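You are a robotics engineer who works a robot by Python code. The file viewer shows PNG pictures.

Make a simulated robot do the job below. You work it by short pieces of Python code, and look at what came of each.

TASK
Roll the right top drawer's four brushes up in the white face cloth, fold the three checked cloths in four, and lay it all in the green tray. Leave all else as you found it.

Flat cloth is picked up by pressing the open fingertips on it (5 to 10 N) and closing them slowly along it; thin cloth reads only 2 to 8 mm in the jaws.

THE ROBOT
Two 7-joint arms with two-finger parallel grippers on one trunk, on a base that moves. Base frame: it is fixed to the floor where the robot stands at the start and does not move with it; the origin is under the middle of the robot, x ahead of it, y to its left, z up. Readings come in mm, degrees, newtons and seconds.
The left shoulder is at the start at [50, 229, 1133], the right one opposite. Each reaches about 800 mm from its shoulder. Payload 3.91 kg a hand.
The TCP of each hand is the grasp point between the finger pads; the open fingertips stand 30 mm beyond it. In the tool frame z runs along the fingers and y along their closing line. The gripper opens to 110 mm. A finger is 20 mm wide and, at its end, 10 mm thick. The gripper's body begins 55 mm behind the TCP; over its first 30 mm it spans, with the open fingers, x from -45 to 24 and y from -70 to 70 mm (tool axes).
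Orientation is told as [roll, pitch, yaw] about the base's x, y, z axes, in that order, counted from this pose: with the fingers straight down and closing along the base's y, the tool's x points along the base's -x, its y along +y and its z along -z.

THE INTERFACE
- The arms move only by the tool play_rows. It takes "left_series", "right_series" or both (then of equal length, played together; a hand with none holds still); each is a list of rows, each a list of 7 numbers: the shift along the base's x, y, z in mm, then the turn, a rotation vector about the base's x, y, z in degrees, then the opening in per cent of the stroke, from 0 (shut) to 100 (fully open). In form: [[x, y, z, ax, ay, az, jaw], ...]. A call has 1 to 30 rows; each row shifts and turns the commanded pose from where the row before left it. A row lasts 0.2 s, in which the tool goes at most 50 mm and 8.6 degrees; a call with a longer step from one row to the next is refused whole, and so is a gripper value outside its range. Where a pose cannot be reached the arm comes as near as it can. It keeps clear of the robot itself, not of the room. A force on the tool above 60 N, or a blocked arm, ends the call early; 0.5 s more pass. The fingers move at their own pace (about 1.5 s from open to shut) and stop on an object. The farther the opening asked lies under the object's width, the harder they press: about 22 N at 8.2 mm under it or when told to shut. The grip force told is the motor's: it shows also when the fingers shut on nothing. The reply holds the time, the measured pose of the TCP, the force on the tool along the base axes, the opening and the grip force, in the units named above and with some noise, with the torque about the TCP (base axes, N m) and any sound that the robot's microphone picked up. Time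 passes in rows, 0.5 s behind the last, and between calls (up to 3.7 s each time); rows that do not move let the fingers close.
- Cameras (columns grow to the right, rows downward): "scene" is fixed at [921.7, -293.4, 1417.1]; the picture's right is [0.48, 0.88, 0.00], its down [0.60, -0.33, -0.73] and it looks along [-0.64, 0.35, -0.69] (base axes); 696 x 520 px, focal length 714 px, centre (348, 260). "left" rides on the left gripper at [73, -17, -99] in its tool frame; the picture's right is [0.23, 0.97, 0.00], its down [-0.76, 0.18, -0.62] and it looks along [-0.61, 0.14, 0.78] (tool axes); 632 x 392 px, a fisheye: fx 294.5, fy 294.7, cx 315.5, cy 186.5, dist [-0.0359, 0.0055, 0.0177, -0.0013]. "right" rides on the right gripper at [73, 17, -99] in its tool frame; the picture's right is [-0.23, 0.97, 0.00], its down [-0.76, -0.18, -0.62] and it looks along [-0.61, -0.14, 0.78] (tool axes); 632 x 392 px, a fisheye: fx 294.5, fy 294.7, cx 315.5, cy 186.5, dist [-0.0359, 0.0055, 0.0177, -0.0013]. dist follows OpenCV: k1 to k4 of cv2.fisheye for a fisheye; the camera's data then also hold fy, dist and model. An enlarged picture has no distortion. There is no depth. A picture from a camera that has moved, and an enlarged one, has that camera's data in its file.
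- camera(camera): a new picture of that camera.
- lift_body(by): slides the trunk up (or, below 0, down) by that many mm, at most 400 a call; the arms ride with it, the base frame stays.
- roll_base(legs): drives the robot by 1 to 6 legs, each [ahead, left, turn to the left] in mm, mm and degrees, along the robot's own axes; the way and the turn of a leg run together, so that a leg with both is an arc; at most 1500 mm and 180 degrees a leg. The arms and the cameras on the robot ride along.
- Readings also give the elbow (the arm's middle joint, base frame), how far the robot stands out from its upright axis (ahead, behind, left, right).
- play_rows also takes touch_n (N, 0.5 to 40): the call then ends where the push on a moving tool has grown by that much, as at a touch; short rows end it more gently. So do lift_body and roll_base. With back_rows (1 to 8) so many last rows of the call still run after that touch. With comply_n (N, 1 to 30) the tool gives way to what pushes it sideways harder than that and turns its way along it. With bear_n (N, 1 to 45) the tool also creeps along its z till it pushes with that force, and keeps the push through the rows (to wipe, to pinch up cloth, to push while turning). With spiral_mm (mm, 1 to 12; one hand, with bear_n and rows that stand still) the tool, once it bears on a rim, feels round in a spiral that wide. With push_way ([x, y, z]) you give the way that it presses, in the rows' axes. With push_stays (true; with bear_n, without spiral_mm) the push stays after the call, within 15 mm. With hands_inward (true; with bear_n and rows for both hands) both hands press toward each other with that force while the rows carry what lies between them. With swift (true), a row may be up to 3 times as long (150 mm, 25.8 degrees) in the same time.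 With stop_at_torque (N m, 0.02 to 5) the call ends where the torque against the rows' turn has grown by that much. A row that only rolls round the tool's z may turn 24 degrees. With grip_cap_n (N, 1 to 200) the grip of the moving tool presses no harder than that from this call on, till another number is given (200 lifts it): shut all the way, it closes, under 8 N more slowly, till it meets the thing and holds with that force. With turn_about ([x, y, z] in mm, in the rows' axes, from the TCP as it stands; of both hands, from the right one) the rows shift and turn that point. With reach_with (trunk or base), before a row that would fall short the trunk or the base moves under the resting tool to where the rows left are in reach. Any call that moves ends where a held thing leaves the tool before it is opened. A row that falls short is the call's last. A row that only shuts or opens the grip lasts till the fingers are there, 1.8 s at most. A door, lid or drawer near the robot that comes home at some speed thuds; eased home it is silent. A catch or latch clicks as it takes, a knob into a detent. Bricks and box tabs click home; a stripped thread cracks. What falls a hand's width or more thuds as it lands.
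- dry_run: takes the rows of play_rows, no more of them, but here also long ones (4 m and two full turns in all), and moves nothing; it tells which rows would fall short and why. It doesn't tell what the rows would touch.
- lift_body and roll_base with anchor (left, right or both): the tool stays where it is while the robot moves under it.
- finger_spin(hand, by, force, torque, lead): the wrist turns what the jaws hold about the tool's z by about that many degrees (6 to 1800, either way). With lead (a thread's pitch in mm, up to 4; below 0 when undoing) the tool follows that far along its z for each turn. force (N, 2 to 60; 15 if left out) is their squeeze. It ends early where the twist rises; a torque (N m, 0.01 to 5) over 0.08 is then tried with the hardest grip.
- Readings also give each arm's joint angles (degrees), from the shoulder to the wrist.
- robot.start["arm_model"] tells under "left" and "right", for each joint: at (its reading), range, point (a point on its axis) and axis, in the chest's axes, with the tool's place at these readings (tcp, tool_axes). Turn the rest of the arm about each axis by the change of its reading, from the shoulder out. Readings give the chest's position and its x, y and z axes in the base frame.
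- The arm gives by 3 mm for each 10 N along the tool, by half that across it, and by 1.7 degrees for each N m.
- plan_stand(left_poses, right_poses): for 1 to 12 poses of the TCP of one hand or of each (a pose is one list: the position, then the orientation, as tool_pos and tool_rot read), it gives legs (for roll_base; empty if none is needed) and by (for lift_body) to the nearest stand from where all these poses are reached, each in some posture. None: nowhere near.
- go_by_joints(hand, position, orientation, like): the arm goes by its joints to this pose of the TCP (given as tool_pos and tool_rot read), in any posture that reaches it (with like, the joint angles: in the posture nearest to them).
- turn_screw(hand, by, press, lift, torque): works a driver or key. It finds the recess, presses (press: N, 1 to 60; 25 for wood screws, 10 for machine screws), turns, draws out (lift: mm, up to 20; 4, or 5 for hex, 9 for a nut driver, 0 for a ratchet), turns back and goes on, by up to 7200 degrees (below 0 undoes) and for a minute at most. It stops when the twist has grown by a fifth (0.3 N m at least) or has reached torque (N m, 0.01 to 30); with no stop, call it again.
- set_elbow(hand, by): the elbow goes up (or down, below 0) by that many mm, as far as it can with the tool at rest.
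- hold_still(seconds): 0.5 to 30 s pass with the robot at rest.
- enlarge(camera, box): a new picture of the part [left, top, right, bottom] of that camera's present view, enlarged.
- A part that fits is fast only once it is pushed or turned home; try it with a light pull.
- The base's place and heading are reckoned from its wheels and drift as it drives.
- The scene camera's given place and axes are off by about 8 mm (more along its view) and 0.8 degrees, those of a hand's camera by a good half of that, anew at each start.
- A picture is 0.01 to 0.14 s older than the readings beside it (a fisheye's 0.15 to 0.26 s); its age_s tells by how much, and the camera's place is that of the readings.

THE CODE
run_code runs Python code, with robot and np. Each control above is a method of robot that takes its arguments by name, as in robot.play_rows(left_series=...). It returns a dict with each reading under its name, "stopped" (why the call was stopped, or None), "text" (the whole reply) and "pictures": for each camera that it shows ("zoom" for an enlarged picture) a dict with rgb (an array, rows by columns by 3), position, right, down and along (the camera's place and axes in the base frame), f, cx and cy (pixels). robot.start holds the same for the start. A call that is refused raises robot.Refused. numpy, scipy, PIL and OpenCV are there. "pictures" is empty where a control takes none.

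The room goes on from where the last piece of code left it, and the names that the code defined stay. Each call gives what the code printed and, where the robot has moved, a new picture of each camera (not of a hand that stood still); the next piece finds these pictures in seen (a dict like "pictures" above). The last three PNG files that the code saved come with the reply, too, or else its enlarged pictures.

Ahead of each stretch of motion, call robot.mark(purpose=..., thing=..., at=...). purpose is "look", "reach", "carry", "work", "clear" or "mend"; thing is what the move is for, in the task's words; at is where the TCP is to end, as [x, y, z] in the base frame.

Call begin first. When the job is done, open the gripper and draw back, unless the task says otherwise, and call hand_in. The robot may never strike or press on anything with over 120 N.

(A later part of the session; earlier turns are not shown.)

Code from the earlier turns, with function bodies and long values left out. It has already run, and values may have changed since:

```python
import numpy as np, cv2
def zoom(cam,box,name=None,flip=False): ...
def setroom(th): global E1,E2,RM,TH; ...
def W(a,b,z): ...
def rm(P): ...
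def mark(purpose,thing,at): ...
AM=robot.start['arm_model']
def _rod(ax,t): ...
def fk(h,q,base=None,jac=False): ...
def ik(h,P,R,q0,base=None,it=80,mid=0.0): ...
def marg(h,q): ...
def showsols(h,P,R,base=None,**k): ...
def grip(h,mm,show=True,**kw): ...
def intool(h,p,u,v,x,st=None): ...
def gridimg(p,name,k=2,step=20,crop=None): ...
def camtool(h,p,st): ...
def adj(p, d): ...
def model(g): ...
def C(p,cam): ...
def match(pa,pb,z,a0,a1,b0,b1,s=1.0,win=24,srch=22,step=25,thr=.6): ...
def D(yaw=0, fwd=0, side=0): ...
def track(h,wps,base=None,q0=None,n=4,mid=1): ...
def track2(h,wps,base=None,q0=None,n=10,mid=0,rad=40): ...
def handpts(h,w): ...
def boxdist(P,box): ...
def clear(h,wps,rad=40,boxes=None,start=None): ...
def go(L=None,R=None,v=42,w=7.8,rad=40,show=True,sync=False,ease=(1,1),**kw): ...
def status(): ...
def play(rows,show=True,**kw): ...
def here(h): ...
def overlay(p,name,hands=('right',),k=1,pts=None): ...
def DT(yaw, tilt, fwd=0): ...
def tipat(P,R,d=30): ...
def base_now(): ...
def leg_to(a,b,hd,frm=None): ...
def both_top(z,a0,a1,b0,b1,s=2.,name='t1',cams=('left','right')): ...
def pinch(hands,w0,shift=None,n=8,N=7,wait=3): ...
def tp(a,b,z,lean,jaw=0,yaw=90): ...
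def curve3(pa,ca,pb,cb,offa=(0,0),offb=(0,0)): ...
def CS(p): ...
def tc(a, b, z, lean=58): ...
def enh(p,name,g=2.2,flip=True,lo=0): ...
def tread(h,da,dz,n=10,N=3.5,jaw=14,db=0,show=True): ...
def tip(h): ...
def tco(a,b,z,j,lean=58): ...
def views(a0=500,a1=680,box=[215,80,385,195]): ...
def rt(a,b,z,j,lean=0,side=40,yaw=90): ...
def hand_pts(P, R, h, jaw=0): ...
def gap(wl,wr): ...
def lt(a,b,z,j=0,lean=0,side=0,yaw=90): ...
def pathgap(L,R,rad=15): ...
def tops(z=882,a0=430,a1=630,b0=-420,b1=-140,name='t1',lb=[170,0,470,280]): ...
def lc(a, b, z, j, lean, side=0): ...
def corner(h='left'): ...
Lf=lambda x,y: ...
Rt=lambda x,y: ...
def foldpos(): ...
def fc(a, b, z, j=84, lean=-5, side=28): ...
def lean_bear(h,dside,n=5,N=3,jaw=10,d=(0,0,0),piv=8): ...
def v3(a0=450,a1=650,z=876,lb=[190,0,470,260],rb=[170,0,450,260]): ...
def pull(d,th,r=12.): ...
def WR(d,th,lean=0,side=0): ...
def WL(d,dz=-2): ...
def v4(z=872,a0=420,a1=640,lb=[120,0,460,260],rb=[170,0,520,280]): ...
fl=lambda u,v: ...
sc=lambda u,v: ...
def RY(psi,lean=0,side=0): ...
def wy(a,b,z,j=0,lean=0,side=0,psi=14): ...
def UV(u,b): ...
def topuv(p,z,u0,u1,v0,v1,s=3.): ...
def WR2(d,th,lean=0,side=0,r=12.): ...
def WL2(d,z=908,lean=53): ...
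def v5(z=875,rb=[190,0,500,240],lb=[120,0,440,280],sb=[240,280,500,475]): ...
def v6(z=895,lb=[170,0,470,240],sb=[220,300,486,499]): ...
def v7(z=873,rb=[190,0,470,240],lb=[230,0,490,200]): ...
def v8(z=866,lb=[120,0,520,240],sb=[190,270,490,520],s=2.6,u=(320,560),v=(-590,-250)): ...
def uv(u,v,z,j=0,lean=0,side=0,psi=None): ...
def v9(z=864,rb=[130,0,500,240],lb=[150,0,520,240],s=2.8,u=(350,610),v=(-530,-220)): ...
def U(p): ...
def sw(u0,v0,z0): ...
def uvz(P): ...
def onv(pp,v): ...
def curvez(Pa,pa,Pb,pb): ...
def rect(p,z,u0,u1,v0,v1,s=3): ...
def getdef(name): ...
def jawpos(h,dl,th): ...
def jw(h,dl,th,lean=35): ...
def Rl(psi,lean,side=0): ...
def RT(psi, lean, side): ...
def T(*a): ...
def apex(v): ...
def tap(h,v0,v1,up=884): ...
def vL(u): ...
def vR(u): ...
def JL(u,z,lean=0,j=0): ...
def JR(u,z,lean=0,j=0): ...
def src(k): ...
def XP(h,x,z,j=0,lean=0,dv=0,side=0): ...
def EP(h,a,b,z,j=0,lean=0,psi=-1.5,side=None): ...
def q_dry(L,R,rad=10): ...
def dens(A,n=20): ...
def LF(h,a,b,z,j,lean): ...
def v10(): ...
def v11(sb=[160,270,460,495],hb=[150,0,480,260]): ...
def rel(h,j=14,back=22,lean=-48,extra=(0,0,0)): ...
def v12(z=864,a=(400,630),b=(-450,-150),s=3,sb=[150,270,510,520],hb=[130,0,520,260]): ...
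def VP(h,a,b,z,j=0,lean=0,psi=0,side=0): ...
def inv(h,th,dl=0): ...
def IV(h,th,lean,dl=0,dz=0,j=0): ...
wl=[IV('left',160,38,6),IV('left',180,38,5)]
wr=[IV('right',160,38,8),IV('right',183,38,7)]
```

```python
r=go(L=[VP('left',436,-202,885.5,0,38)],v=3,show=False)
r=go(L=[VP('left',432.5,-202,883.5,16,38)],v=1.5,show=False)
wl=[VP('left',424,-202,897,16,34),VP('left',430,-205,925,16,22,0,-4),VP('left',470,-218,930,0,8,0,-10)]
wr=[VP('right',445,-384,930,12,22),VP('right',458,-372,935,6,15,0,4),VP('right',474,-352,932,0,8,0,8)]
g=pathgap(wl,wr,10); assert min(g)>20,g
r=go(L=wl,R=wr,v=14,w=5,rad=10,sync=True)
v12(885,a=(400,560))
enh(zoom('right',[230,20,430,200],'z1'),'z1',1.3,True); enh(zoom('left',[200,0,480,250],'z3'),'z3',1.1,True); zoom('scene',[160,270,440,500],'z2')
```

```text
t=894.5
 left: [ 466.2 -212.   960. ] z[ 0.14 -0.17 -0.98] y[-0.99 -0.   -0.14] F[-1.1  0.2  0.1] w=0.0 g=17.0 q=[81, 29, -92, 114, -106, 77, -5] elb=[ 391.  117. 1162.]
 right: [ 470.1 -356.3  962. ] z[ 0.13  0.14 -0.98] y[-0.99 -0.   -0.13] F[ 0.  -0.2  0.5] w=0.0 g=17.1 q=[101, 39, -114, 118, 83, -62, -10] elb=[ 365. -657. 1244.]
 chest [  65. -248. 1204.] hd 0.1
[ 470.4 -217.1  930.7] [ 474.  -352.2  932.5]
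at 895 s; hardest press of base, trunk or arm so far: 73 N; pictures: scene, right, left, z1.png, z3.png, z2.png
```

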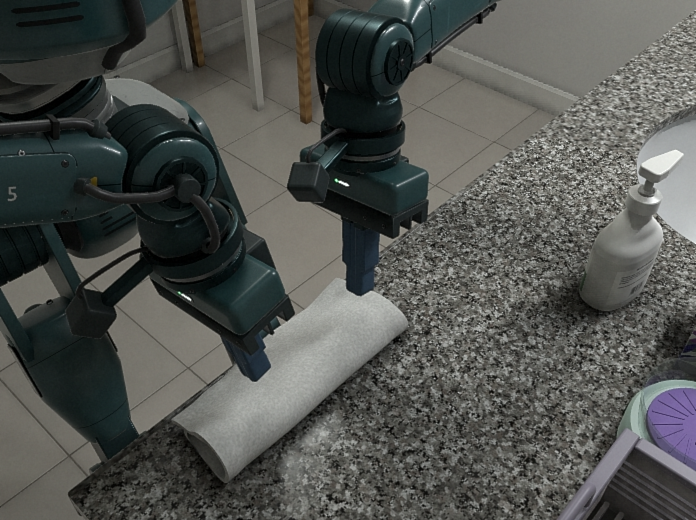

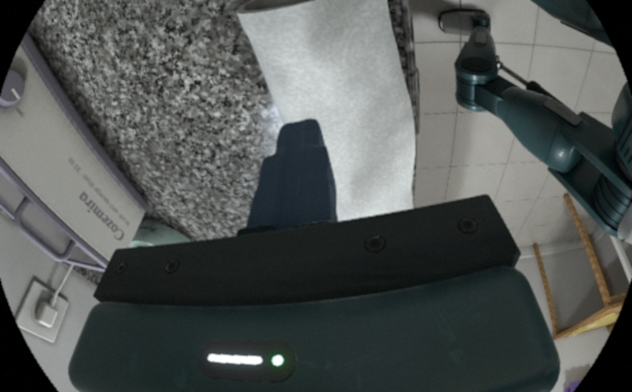

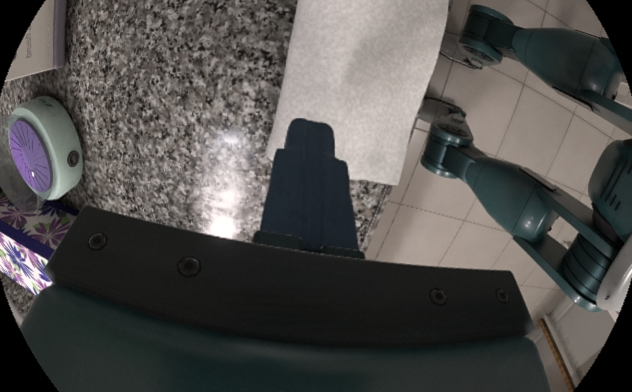

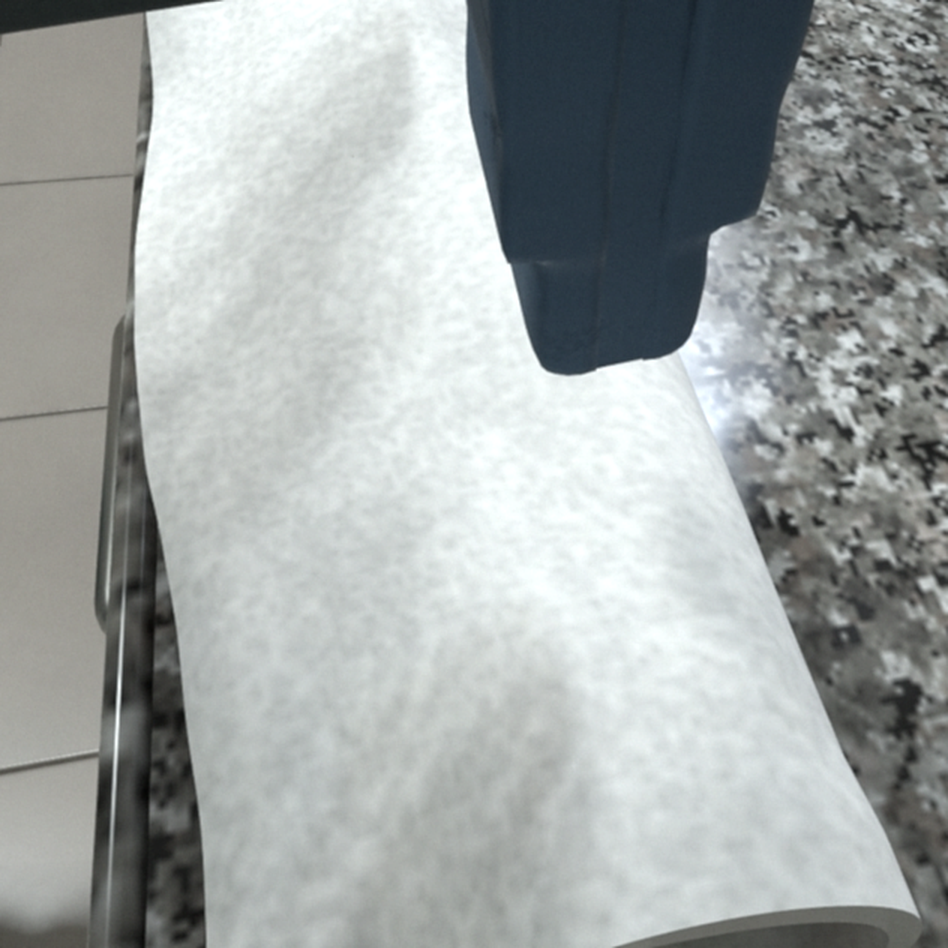

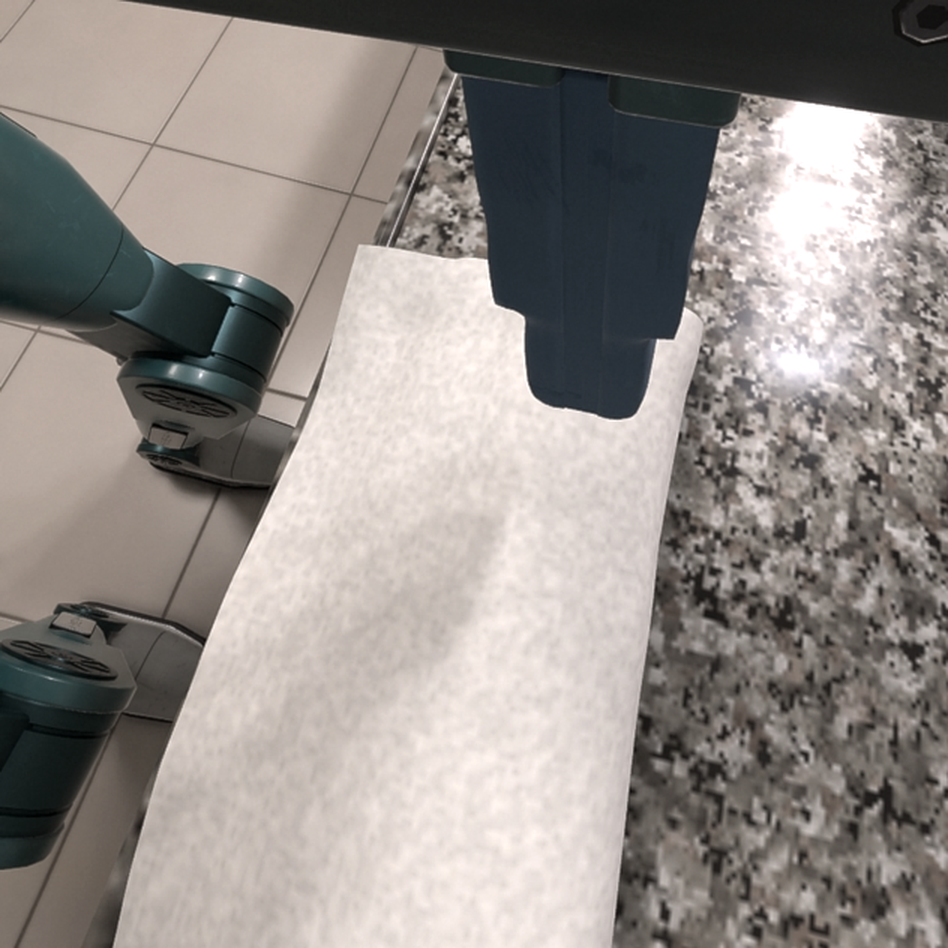

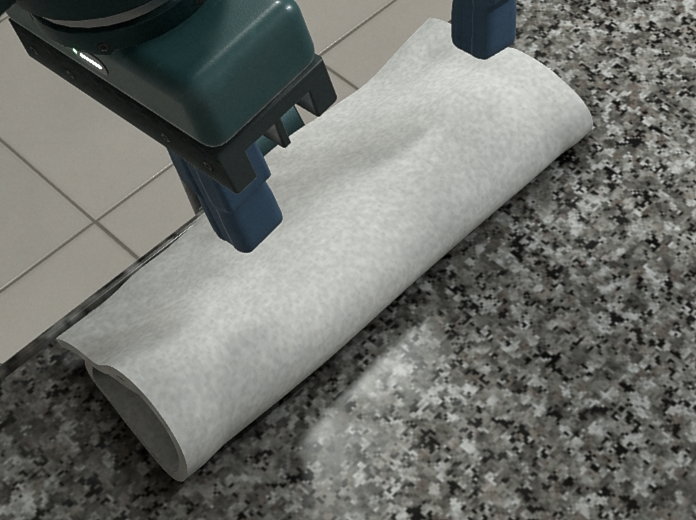

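```python
wl=[VP('left',478,-250,925,0,3,0,-4),VP('left',481,-270,897,0,0)]
wr=[VP('right',462,-420,975,20,8,0,4),VP('right',440,-480,1010,30,10)]
g=pathgap(wl,wr,15); print(np.round(g)); assert min(g)>20,g
mark('reach','rolled face cloth',VP('left',481,-270,890)[0])
r=go(L=wl,R=wr,v=30,w=5,rad=15,sync=True)
v12(880,a=(390,560))
```

```text
[30. 31. 31. 32. 33. 34. 35. 36. 39. 41. 44. 46. 49. 51. 54. 57. 60. 65. 70. 75. 81.]
t=896.6
 left: [ 480.9 -270.3  926.1] z[-0.01 -0.   -1.  ] y[-1.    0.    0.01] F[-1.1  0.2  0.3] w=0.0 g=18.0 q=[80, 11, -94, 92, -100, 84, -9] elb=[ 417.   22. 1150.]
 right: [ 434.2 -480.2 1039.4] z[ 0.17  0.   -0.98] y[-0.98 -0.   -0.17] F[0.  0.1 0.3] w=31.3 g=0.0 q=[116, 63, -114, 132, 89, -78, -23] elb=[ 262. -744. 1265.]
 chest [  65. -248. 1204.] hd 0.1
[ 480.7 -270.3  896.1] [ 439.4 -480.2 1009.9]
at 897 s; hardest press of base, trunk or arm so far: 73 N; pictures: scene, right, left, z1.png, z3.png, t1.png
```

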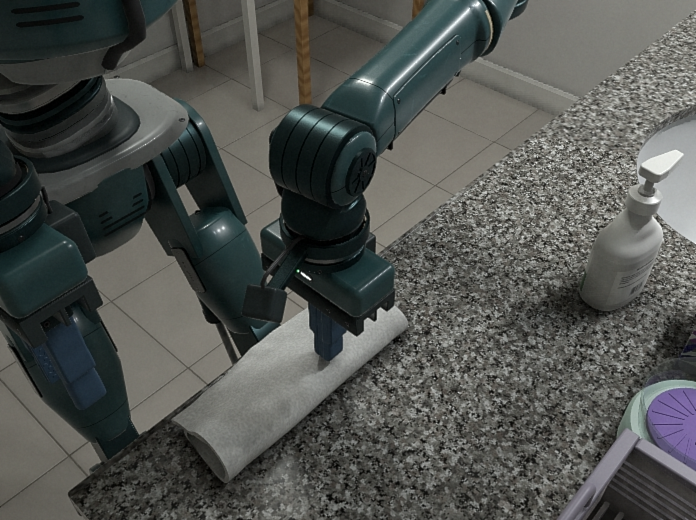

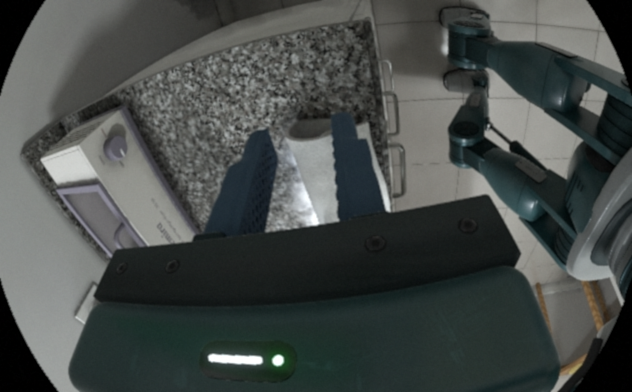

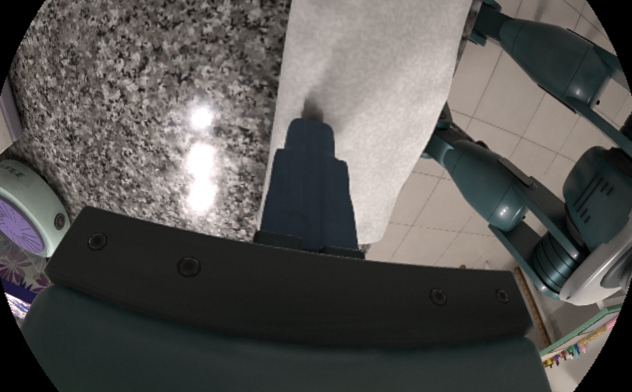

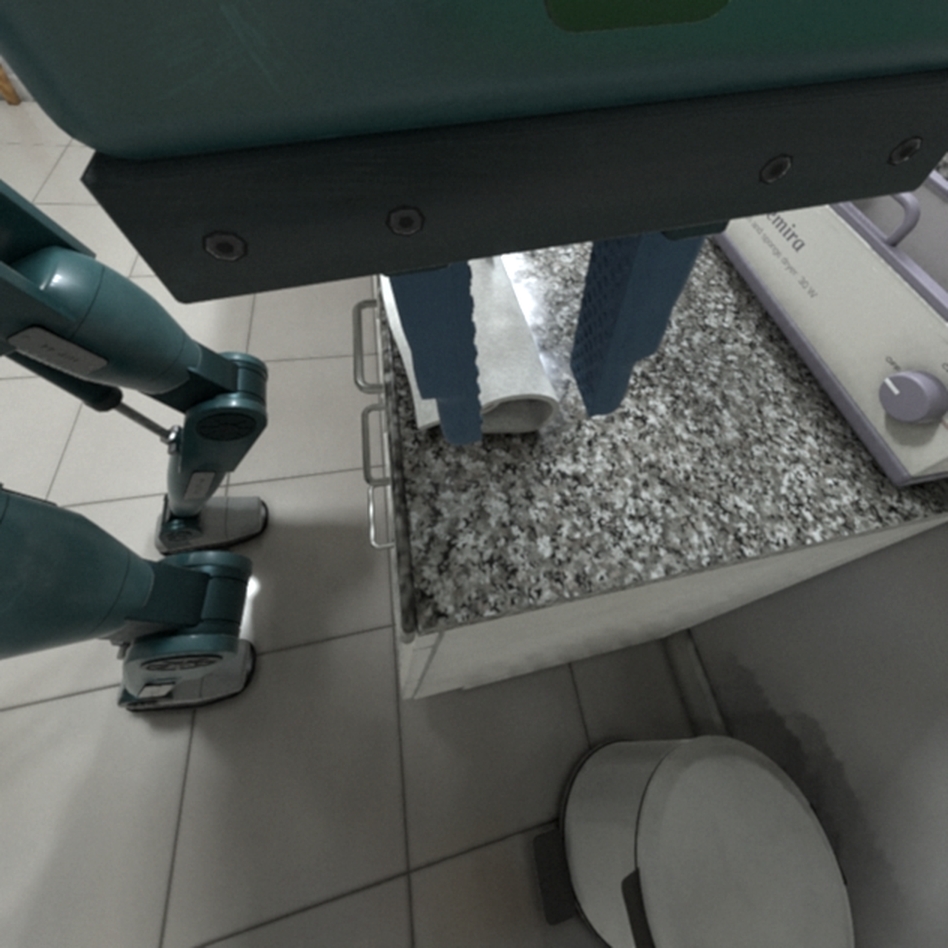

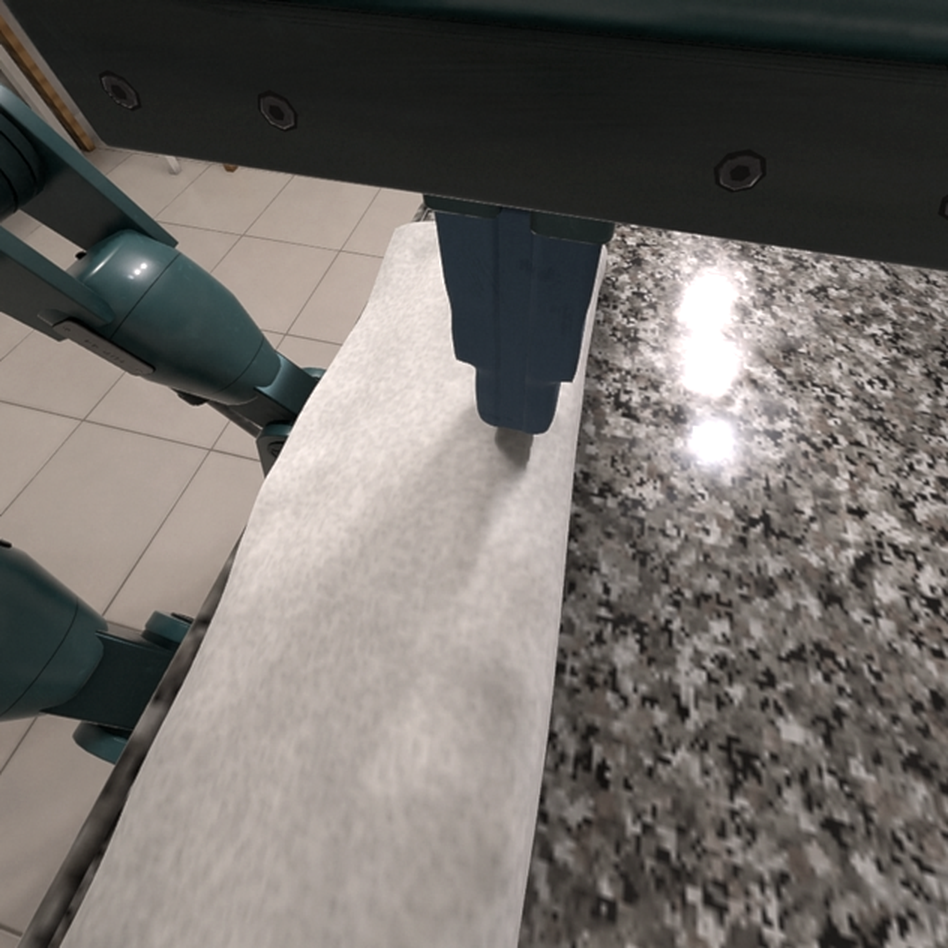

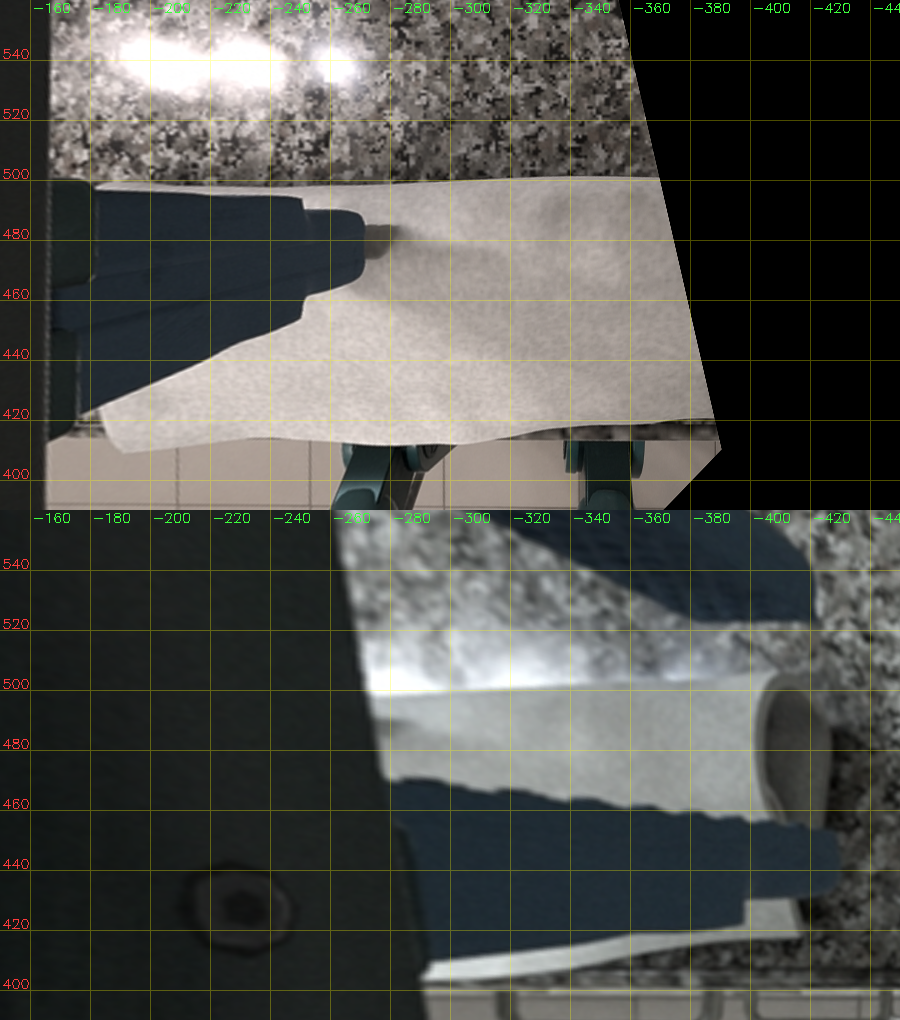

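```python
mark('carry','rolled face cloth: slide it aside',VP('left',483,-50,890)[0])
st=[2,4,6,8,10,10,10]
rows={'left_series':[[0,0,0,0,0,0,0]]*3+[[*map(float,RM@np.array([0.04*s_,s_,0])),0,0,0,0] for s_ in st]}
r=play(rows,bear_n=2.5,push_way=[0,0,-1])
v12(880,a=(390,560),b=(-420,-100))
```

```text
t=899.0
 left: [ 483.3 -219.5  917.1] z[-0. -0. -1.] y[-1.  0.  0.] F[-0.9  0.   0.3] w=0.0 g=16.9 q=[80, 20, -95, 98, -101, 83, -11] elb=[ 407.   69. 1149.]
 right: [ 434.1 -480.  1039.3] z[ 0.18  0.   -0.98] y[-0.98  0.   -0.18] F[ 0.2 -0.2  0.1] w=31.3 g=0.0 q=[116, 63, -114, 132, 89, -78, -22] elb=[ 261. -744. 1265.]
 chest [  65. -248. 1204.] hd 0.1
[ 483.2 -219.7  887.1] [ 439.4 -479.9 1009.8]
at 899 s; hardest press of base, trunk or arm so far: 73 N; pictures: scene, left, z1.png, z3.png, t1.png
```

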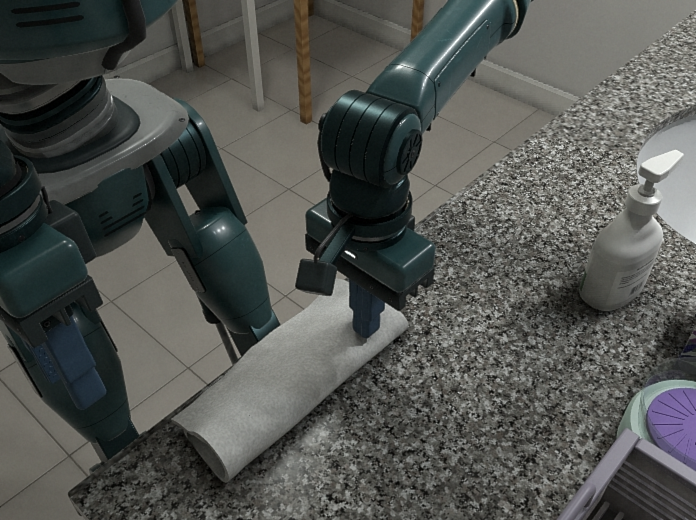

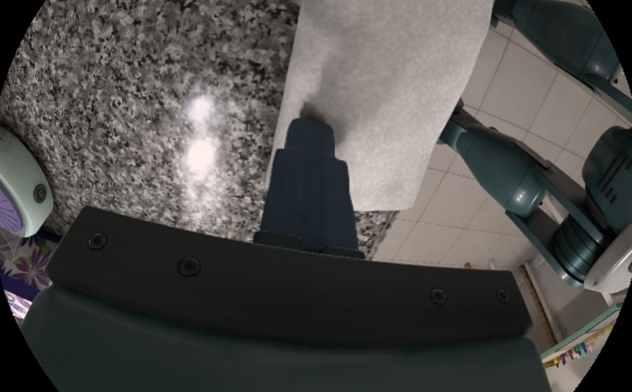

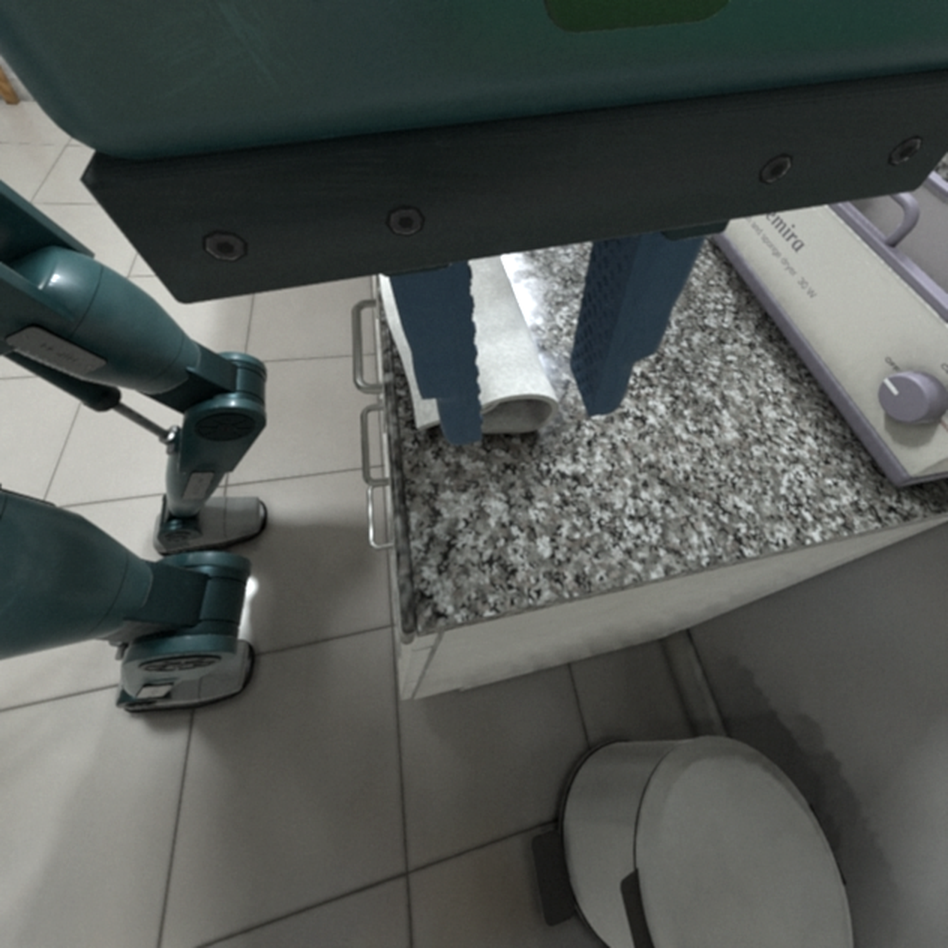

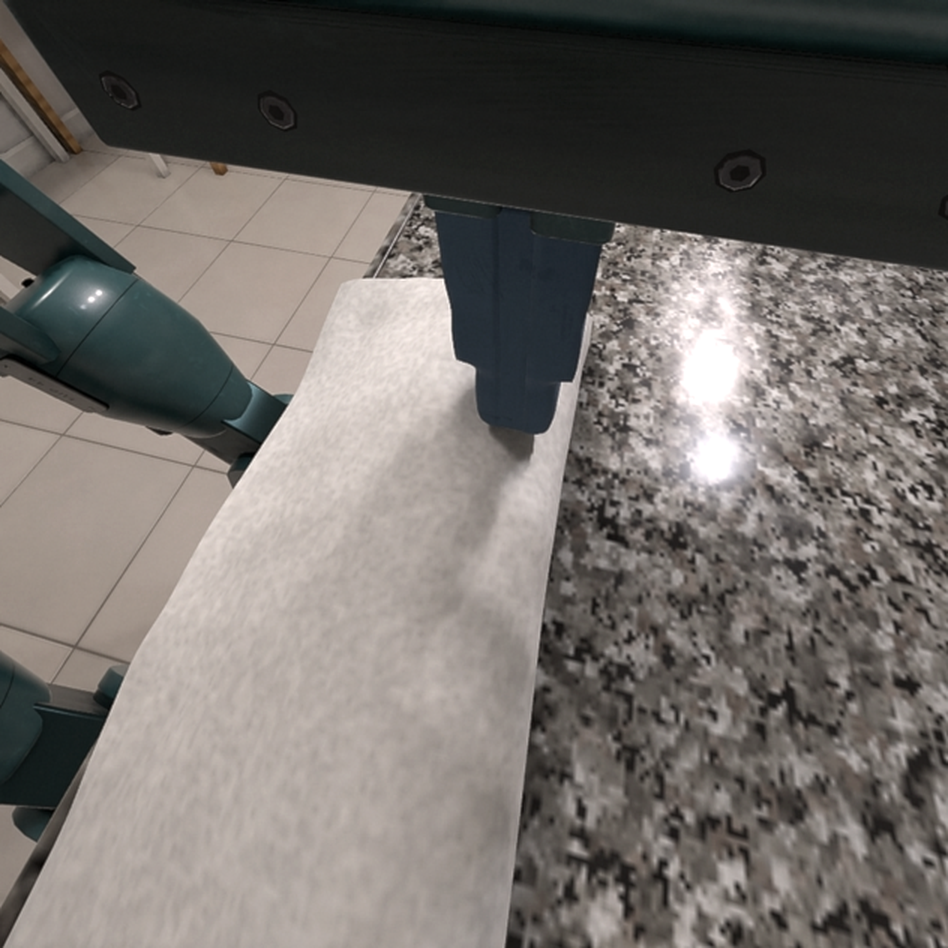

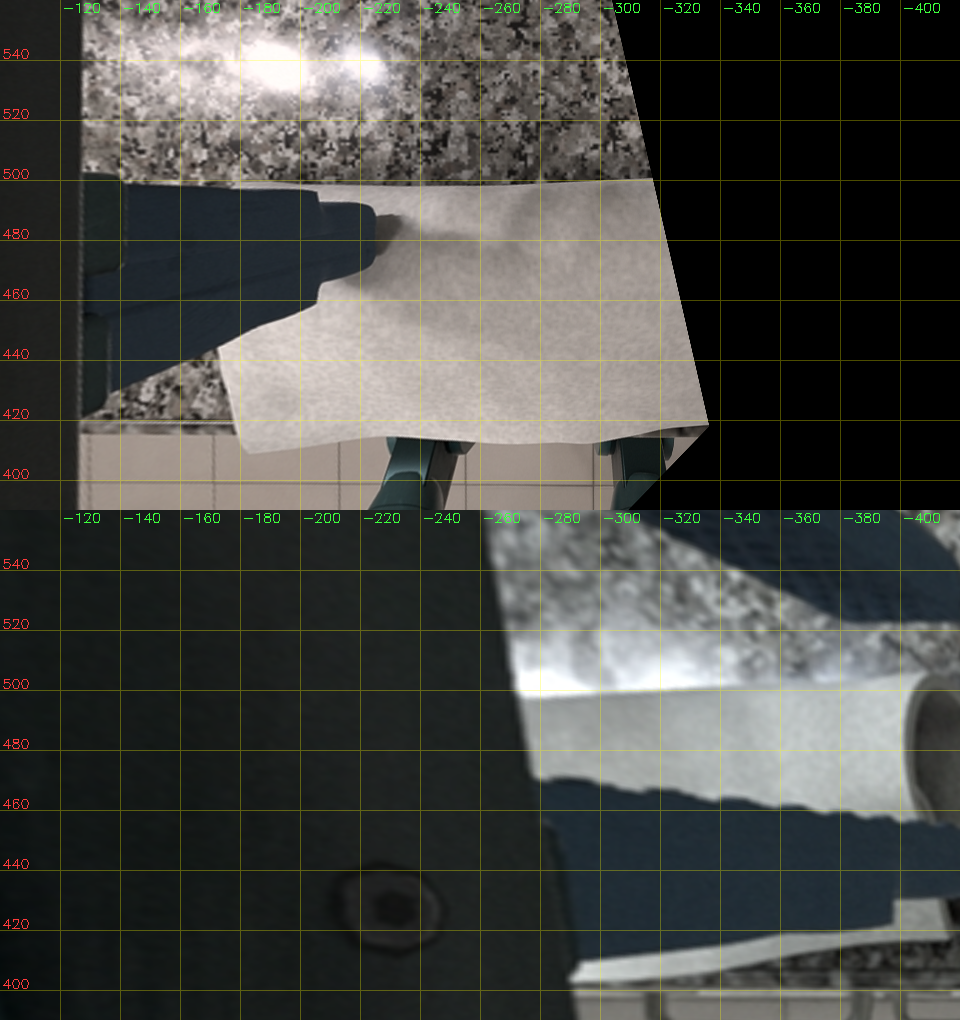

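```python
r=go(L=[VP('left',479,-219,893),VP('left',468,-216,893)],v=8,rad=3,show=False)
r=go(L=[VP('left',468,-216,874)],v=3,touch_n=2)
```

```text
t=902.0 STOP: stopped in row 6 (left hand): the force on the tool changed by as much as was asked; the commanded pose now lies on the row's line, as far along as the tool got
 left: [ 467.4 -216.5  915.4] z[ 0.  0. -1.] y[-1.  0. -0.] F[-1.2 -0.   1.7] w=0.0 g=17.4 q=[79, 21, -96, 102, -102, 83, -8] elb=[ 406.   74. 1147.]
 right: [ 433.9 -480.1 1039.2] z[ 0.18  0.   -0.98] y[-0.98  0.   -0.18] F[ 0.  -0.2  0.2] w=31.3 g=0.1 q=[116, 63, -114, 132, 89, -78, -22] elb=[ 262. -745. 1265.]
 chest [  65. -248. 1204.] hd 0.1
at 902 s; hardest press of base, trunk or arm so far: 73 N; pictures: scene, left
```

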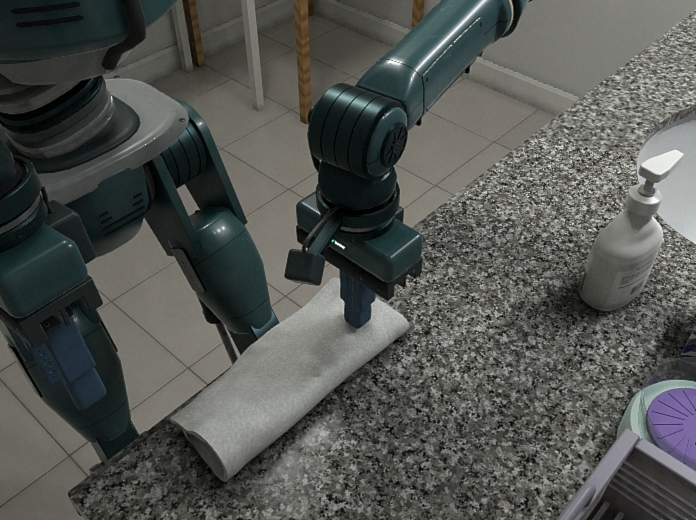

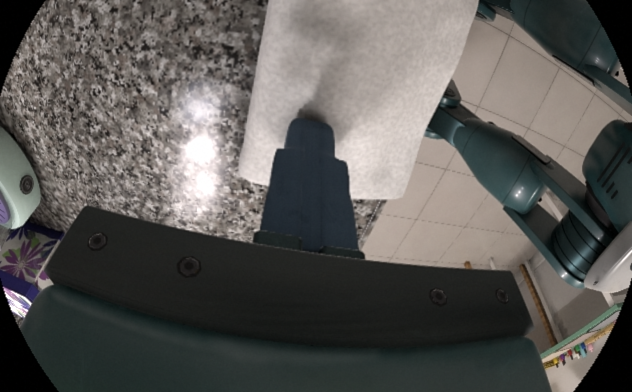

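```python
st=[2,4,6,8,8,8,8]
rows={'left_series':[[0,0,0,0,0,0,0]]*2+[[*map(float,RM@np.array([0.05*s_,s_,0])),0,0,0,0] for s_ in st]}
r=play(rows,bear_n=3.5,push_way=[0,0,-1])
zoom('scene',[160,230,500,500],'z2')
```

```text
t=904.3
 left: [ 469.9 -172.1  913.2] z[-0.   -0.01 -1.  ] y[-1.  0.  0.] F[-1.  -0.8  2.8] w=0.0 g=17.4 q=[79, 29, -96, 106, -102, 82, -12] elb=[ 389.  115. 1149.]
 right: [ 433.9 -480.2 1039.2] z[ 0.18  0.   -0.98] y[-0.98  0.   -0.18] F[ 0.1 -0.   0.2] w=31.3 g=0.1 q=[116, 63, -114, 132, 89, -78, -22] elb=[ 261. -744. 1265.]
 chest [  65. -248. 1204.] hd 0.1
at 904 s; hardest press of base, trunk or arm so far: 73 N; pictures: scene, left, z2.png
```

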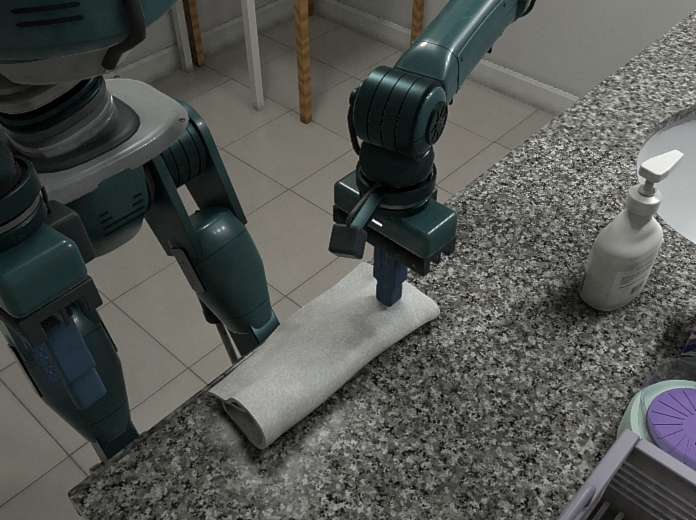

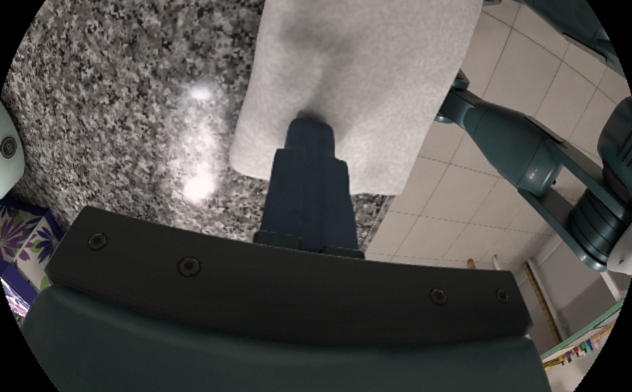

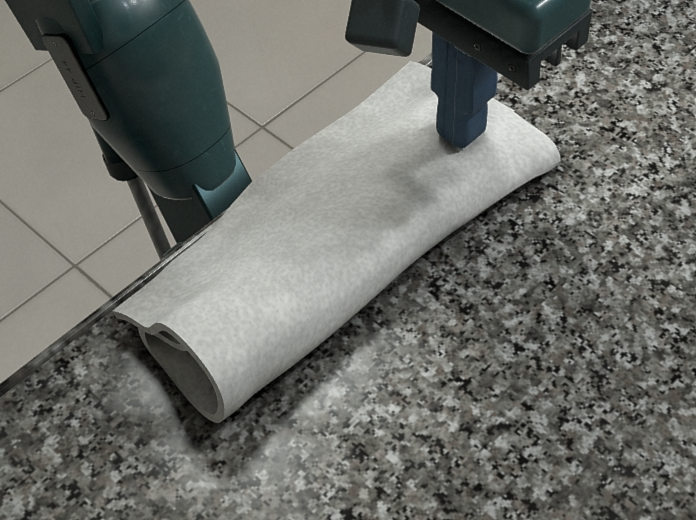

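```python
st=[4,8,12,14,14,14,14,14,14,14,14,12,10,7,4,2]
rows={'left_series':[[*map(float,RM@np.array([0.03*s_,s_,0])),0,0,0,0] for s_ in st]}
r=play(rows,bear_n=2.8,push_way=[0,0,-1])
zoom('scene',[300,130,600,380],'z2')
```

```text
t=907.9
 left: [475.1  -0.9 913.2] z[-0. -0. -1.] y[-1.  0. -0.] F[-1.  -0.8  2.7] w=0.0 g=17.0 q=[79, 57, -96, 112, -101, 78, -34] elb=[ 295.  232. 1167.]
 right: [ 433.9 -480.2 1039.3] z[ 0.18  0.   -0.98] y[-0.98  0.   -0.18] F[ 0.  -0.2  0.1] w=31.3 g=0.0 q=[116, 63, -114, 132, 89, -78, -22] elb=[ 261. -744. 1265.]
 chest [  65. -248. 1204.] hd 0.1
at 908 s; hardest press of base, trunk or arm so far: 73 N; pictures: scene, left, z2.png
```

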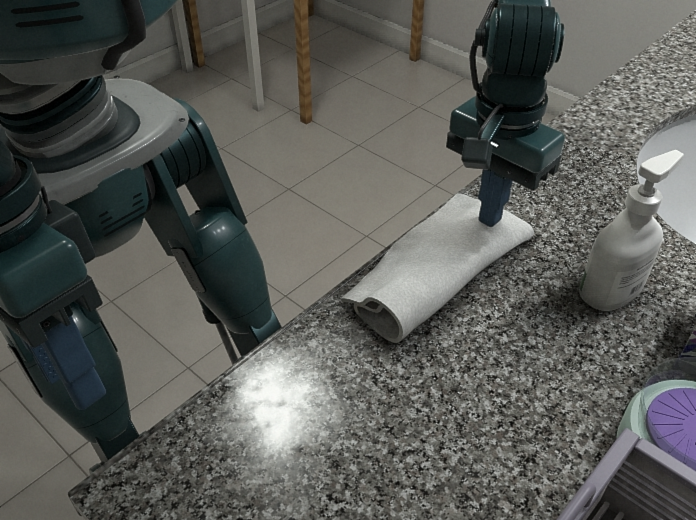

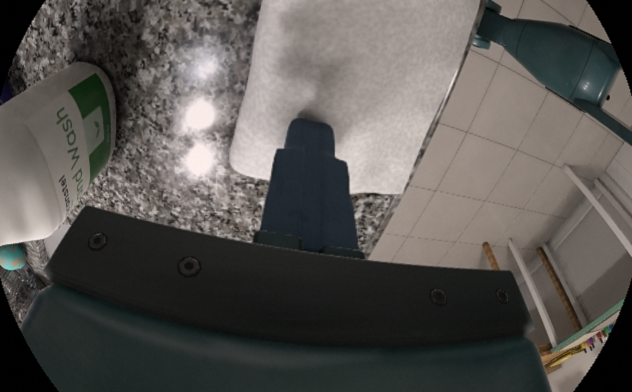

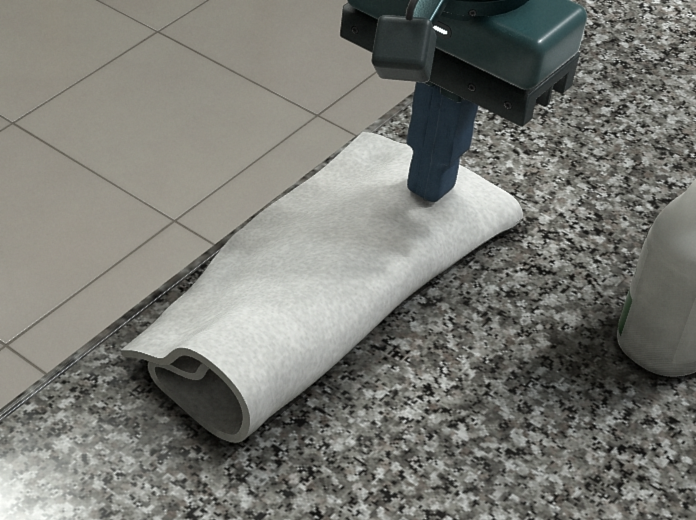

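```python
print({h:AM[h]['range'] for h in('left','right')})
def RP(h,a,b,z,j=0,lean=45,side=0,psi=-90): return EP(h,a,b,z,j,lean,psi,side)
for base in[(70,-500,-55,1270),(70,-520,-70,1270)]:
    print('base',base)
    for h,a_,sd in(('left',575,15),('right',392,15)):
        for lean in(45,60):
            w=RP(h,a_,-920,1405,30,lean,sd); print(h,lean,w[0].round(),(RM.T@w[1])[:,2].round(2),(RM.T@w[1])[:,0].round(2))
            showsols(h,w[0],w[1],base,n=14)
```

```text
{'left': [[-66.0, 170.0], [-23.0, 147.0], [-147.0, 147.0], [2.0, 144.0], [-164.0, 164.0], [-115.0, 115.0], [-172.0, 172.0]], 'right': [[-66.0, 170.0], [-23.0, 147.0], [-147.0, 147.0], [2.0, 144.0], [-164.0, 164.0], [-115.0, 115.0], [-172.0, 172.0]]}
base (70, -500, -55, 1270)
left 45 [ 567. -900. 1425.] [ 0.26 -0.68 -0.68] [-0.97 -0.18 -0.18]
[  89.    9.  -16.   73.   29. -110.   83.] marg 5 elbow [ 497. -637. 1286.]
[ 137.   32. -113.   73.  -73.   62.  -79.] marg 33 elbow [ 517. -483. 1465.]
[  93.  -22.   29.   73.  -27. -111.   49.] marg 1 elbow [ 367. -708. 1303.]
[ 101.   26.  -49.   73. -118.   95.  -82.] marg 20 elbow [ 547. -565. 1337.]
left 60 [ 567. -895. 1419.] [ 0.26 -0.84 -0.48] [-0.97 -0.22 -0.13]
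[ 103.   40.  -64.   88. -112.   72.  -68.] marg 43 elbow [ 576. -499. 1336.]
[-32. 144.  49.  88. 105. -36. 114.] marg 3 elbow [ 510. -436. 1484.]
[  79.    9.  -10.   88.   28. -102.   86.] marg 13 elbow [ 499. -632. 1230.]
[ 135.   42. -111.   88.  -89.   48.  -63.] marg 35 elbow [ 545. -446. 1438.]
[  82.  -18.   21.   88.   -9. -107.   57.] marg 5 elbow [ 382. -704. 1245.]
[  89.   30.  -38.   88. -126.   86.  -76.] marg 29 elbow [ 563. -550. 1279.]
right 45 [ 384. -900. 1425.] [ 0.26 -0.68 -0.68] [-0.97 -0.18 -0.18]
[ 119.   -1.  -72.   71.   64. -110.    1.] marg 5 elbow [  85. -876. 1427.]
right 60 [ 384. -895. 1419.] [ 0.26 -0.84 -0.48] [-0.97 -0.22 -0.13]
[ 143.   -2. -107.   80.  -96.   88. -168.] marg 4 elbow [  44. -811. 1514.]
[ 119.   -1.  -77.   80.   53. -111.    2.] marg 4 elbow [  86. -879. 1422.]
base (70, -520, -70, 1270)
left 45 [ 567. -900. 1425.] [ 0.26 -0.68 -0.68] [-0.97 -0.18 -0.18]
[-11. 136.  31.  91. -65.  57. -76.] marg 11 elbow [ 520. -476. 1491.]
[  95.   47.  -36.   91.   61. -108.  102.] marg 7 elbow [ 583. -618. 1303.]
[ 144.   57. -110.   91.  -87.   77.  -71.] marg 26 elbow [ 576. -510. 1416.]
[ 103.   53.  -50.   91. -111.  101.  -74.] marg 14 elbow [ 591. -589. 1326.]
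left 60 [ 567. -895. 1419.] [ 0.26 -0.84 -0.48] [-0.97 -0.22 -0.13]
[  93.   61.  -45.  104. -113.   86.  -67.] marg 29 elbow [ 606. -548. 1294.]
[  74.   33.   -5.  104.   39. -111.   94.] marg 4 elbow [ 548. -672. 1219.]
[ 142.   67. -108.  104.  -98.   65.  -61.] marg 28 elbow [ 594. -478. 1377.]
[  95.  -22.   47.  104.  -39. -111.   28.] marg 1 elbow [ 306. -797. 1307.]
[  1. 139.  13. 104. -68.  31. -67.] marg 8 elbow [ 498. -436. 1506.]
[  95.  -22.   47.  104.  141.  111. -152.] marg 1 elbow [ 306. -797. 1307.]
[  83.   54.  -29.  104. -121.   94.  -72.] marg 21 elbow [ 598. -585. 1264.]
right 45 [ 384. -900. 1425.] [ 0.26 -0.68 -0.68] [-0.97 -0.18 -0.18]
[ 120.  -21.  -65.   56.   59. -105.   -7.] marg 2 elbow [  73. -829. 1419.]
right 60 [ 384. -895. 1419.] [ 0.26 -0.84 -0.48] [-0.97 -0.22 -0.13]
[ 118.  -20.  -70.   67.   47. -106.   -4.] marg 3 elbow [  72. -839. 1409.]
at 908 s; hardest press of base, trunk or arm so far: 73 N; pictures: none, as the robot has not moved
```

```python
def best(h,w,base,seeds,mid=1.0):
    o=[]
    for q0 in seeds:
        q,e=ik(h,W(*w[0]),w[1],q0,base,mid=mid)
        if e<2: o.append((round(marg(h,q)),q.round(0),rm(fk(h,q,base)[2][3]).round(0)))
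    return max(o,key=lambda x:x[0]) if o else None
sL=[[100,30,-55,88,-112,80,-70]]; sR=[[105,20,-60,85,70,-90,0]]
for hd in(-35,-45,-55):
  for b_ in(-480,-560):
    base=(70,b_,hd,1275)
    print(base,'L',best('left',RP('left',578,-920,1405,30,50,15),base,sL))
    for sd in(30,45):
        print('      R',sd,best('right',RP('right',390,-920,1405,30,50,sd),base,sR))
print('counter')
for base in[(65,-300,0,1204),(65,-300,-15,1204),(65,-250,-30,1204),(65,-180,-45,1204)]:
    print(base,'L',best('left',RP('left',598,-370,868,0,45,15),base,[[80,20,-90,90,-100,80,-60]]))
    for sd in(30,45):
        print('      R',sd,best('right',RP('right',410,-370,868,0,45,sd),base,[[90,30,-110,100,90,-70,-20],[60,20,-60,90,60,-90,0]]))
```

```text
(70, -480, -35, 1275) L (23, array([112.,   0., -71.,  43., -97.,  68., -91.]), array([ 465., -499., 1397.]))
      R 30 (16, array([131.,  36., -90., 106.,  72., -99.,  13.]), array([  46., -946., 1448.]))
      R 45 (23, array([119.,  46., -77., 116.,  63., -92.,   9.]), array([  23., -981., 1391.]))
(70, -560, -35, 1275) L (40, array([110.,  17., -70.,  69., -98.,  72., -82.]), array([ 515., -500., 1385.]))
      R 30 (15, array([ 139.,   26.,  -94.,  108.,   81., -100.,   25.]), array([  66., -982., 1492.]))
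      R 45 (20, array([129.,  36., -83., 119.,  70., -95.,  23.]), array([   48., -1029.,  1443.]))
(70, -480, -45, 1275) L (40, array([ 111.,   17.,  -72.,   61., -102.,   72.,  -82.]), array([ 518., -499., 1388.]))
      R 30 (21, array([127.,  25., -87.,  98.,  70., -94.,  10.]), array([  29., -919., 1450.]))
      R 45 (29, array([116.,  34., -75., 108.,  61., -86.,   7.]), array([   2., -957., 1396.]))
(70, -560, -45, 1275) L (38, array([ 110.,   32.,  -69.,   81., -100.,   77.,  -76.]), array([ 551., -508., 1375.]))
      R 30 (19, array([135.,  17., -89., 100.,  78., -96.,  21.]), array([  46., -959., 1488.]))
      R 45 (25, array([125.,  26., -80., 112.,  67., -90.,  20.]), array([   25., -1007.,  1441.]))
(70, -480, -55, 1275) L (38, array([ 111.,   33.,  -72.,   74., -104.,   77.,  -75.]), array([ 555., -507., 1377.]))
      R 30 (25, array([123.,  13., -83.,  89.,  68., -90.,   6.]), array([  15., -890., 1446.]))
      R 45 (34, array([113.,  22., -73., 100.,  60., -81.,   3.]), array([ -15., -929., 1396.]))
(70, -560, -55, 1275) L (34, array([ 111.,   46.,  -69.,   91., -101.,   81.,  -72.]), array([ 579., -522., 1363.]))
      R 30 (23, array([131.,   7., -85.,  93.,  75., -92.,  16.]), array([  29., -933., 1481.]))
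      R 45 (30, array([121.,  16., -77., 105.,  64., -85.,  16.]), array([   4., -981., 1436.]))
counter
(65, -300, 0, 1204) L (45, array([  66.,   22.,  -90.,   82., -100.,   32., -119.]), array([ 384.,   28., 1085.]))
      R 30 (6, array([  86.,  -11., -127.,  105.,   68., -109.,  110.]), array([ 415., -456., 1171.]))
      R 45 (11, array([  -3.,   -1.,  -60.,  111.,  -66., -104.,   20.]), array([ 108., -509.,  894.]))
(65, -300, -15, 1204) L (46, array([  63.,   44.,  -89.,   98., -114.,   29., -101.]), array([ 429.,   48., 1099.]))
      R 30 (3, array([  80.,  -19., -122.,   96.,   56., -112.,   94.]), array([ 356., -496., 1142.]))
      R 45 (10, array([   9.,   -3.,  -74.,  104.,  -55., -105.,   22.]), array([ 114., -514.,  900.]))
(65, -250, -30, 1204) L (32, array([  55.,   57.,  -81.,  107., -132.,   31.,  -81.]), array([ 480.,   63., 1100.]))
      R 30 (3, array([  74.,  -18., -118.,   96.,   39., -112.,   78.]), array([ 288., -515., 1113.]))
      R 45 (10, array([  26.,    0.,  -88.,  104.,  -36., -105.,   28.]), array([ 120., -524.,  925.]))
(65, -180, -45, 1204) L (18, array([  47.,   66.,  -75.,  112., -146.,   33.,  -62.]), array([ 533.,   66., 1111.]))
      R 30 (9, array([  68.,  -14., -113.,   96.,   22., -106.,   59.]), array([ 195., -505., 1083.]))
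      R 45 (22, array([ 32.,   2., -90., 104., -27., -93.,  25.]), array([  61., -487.,  941.]))
at 908 s; hardest press of base, trunk or arm so far: 73 N; pictures: none, as the robot has not moved
```

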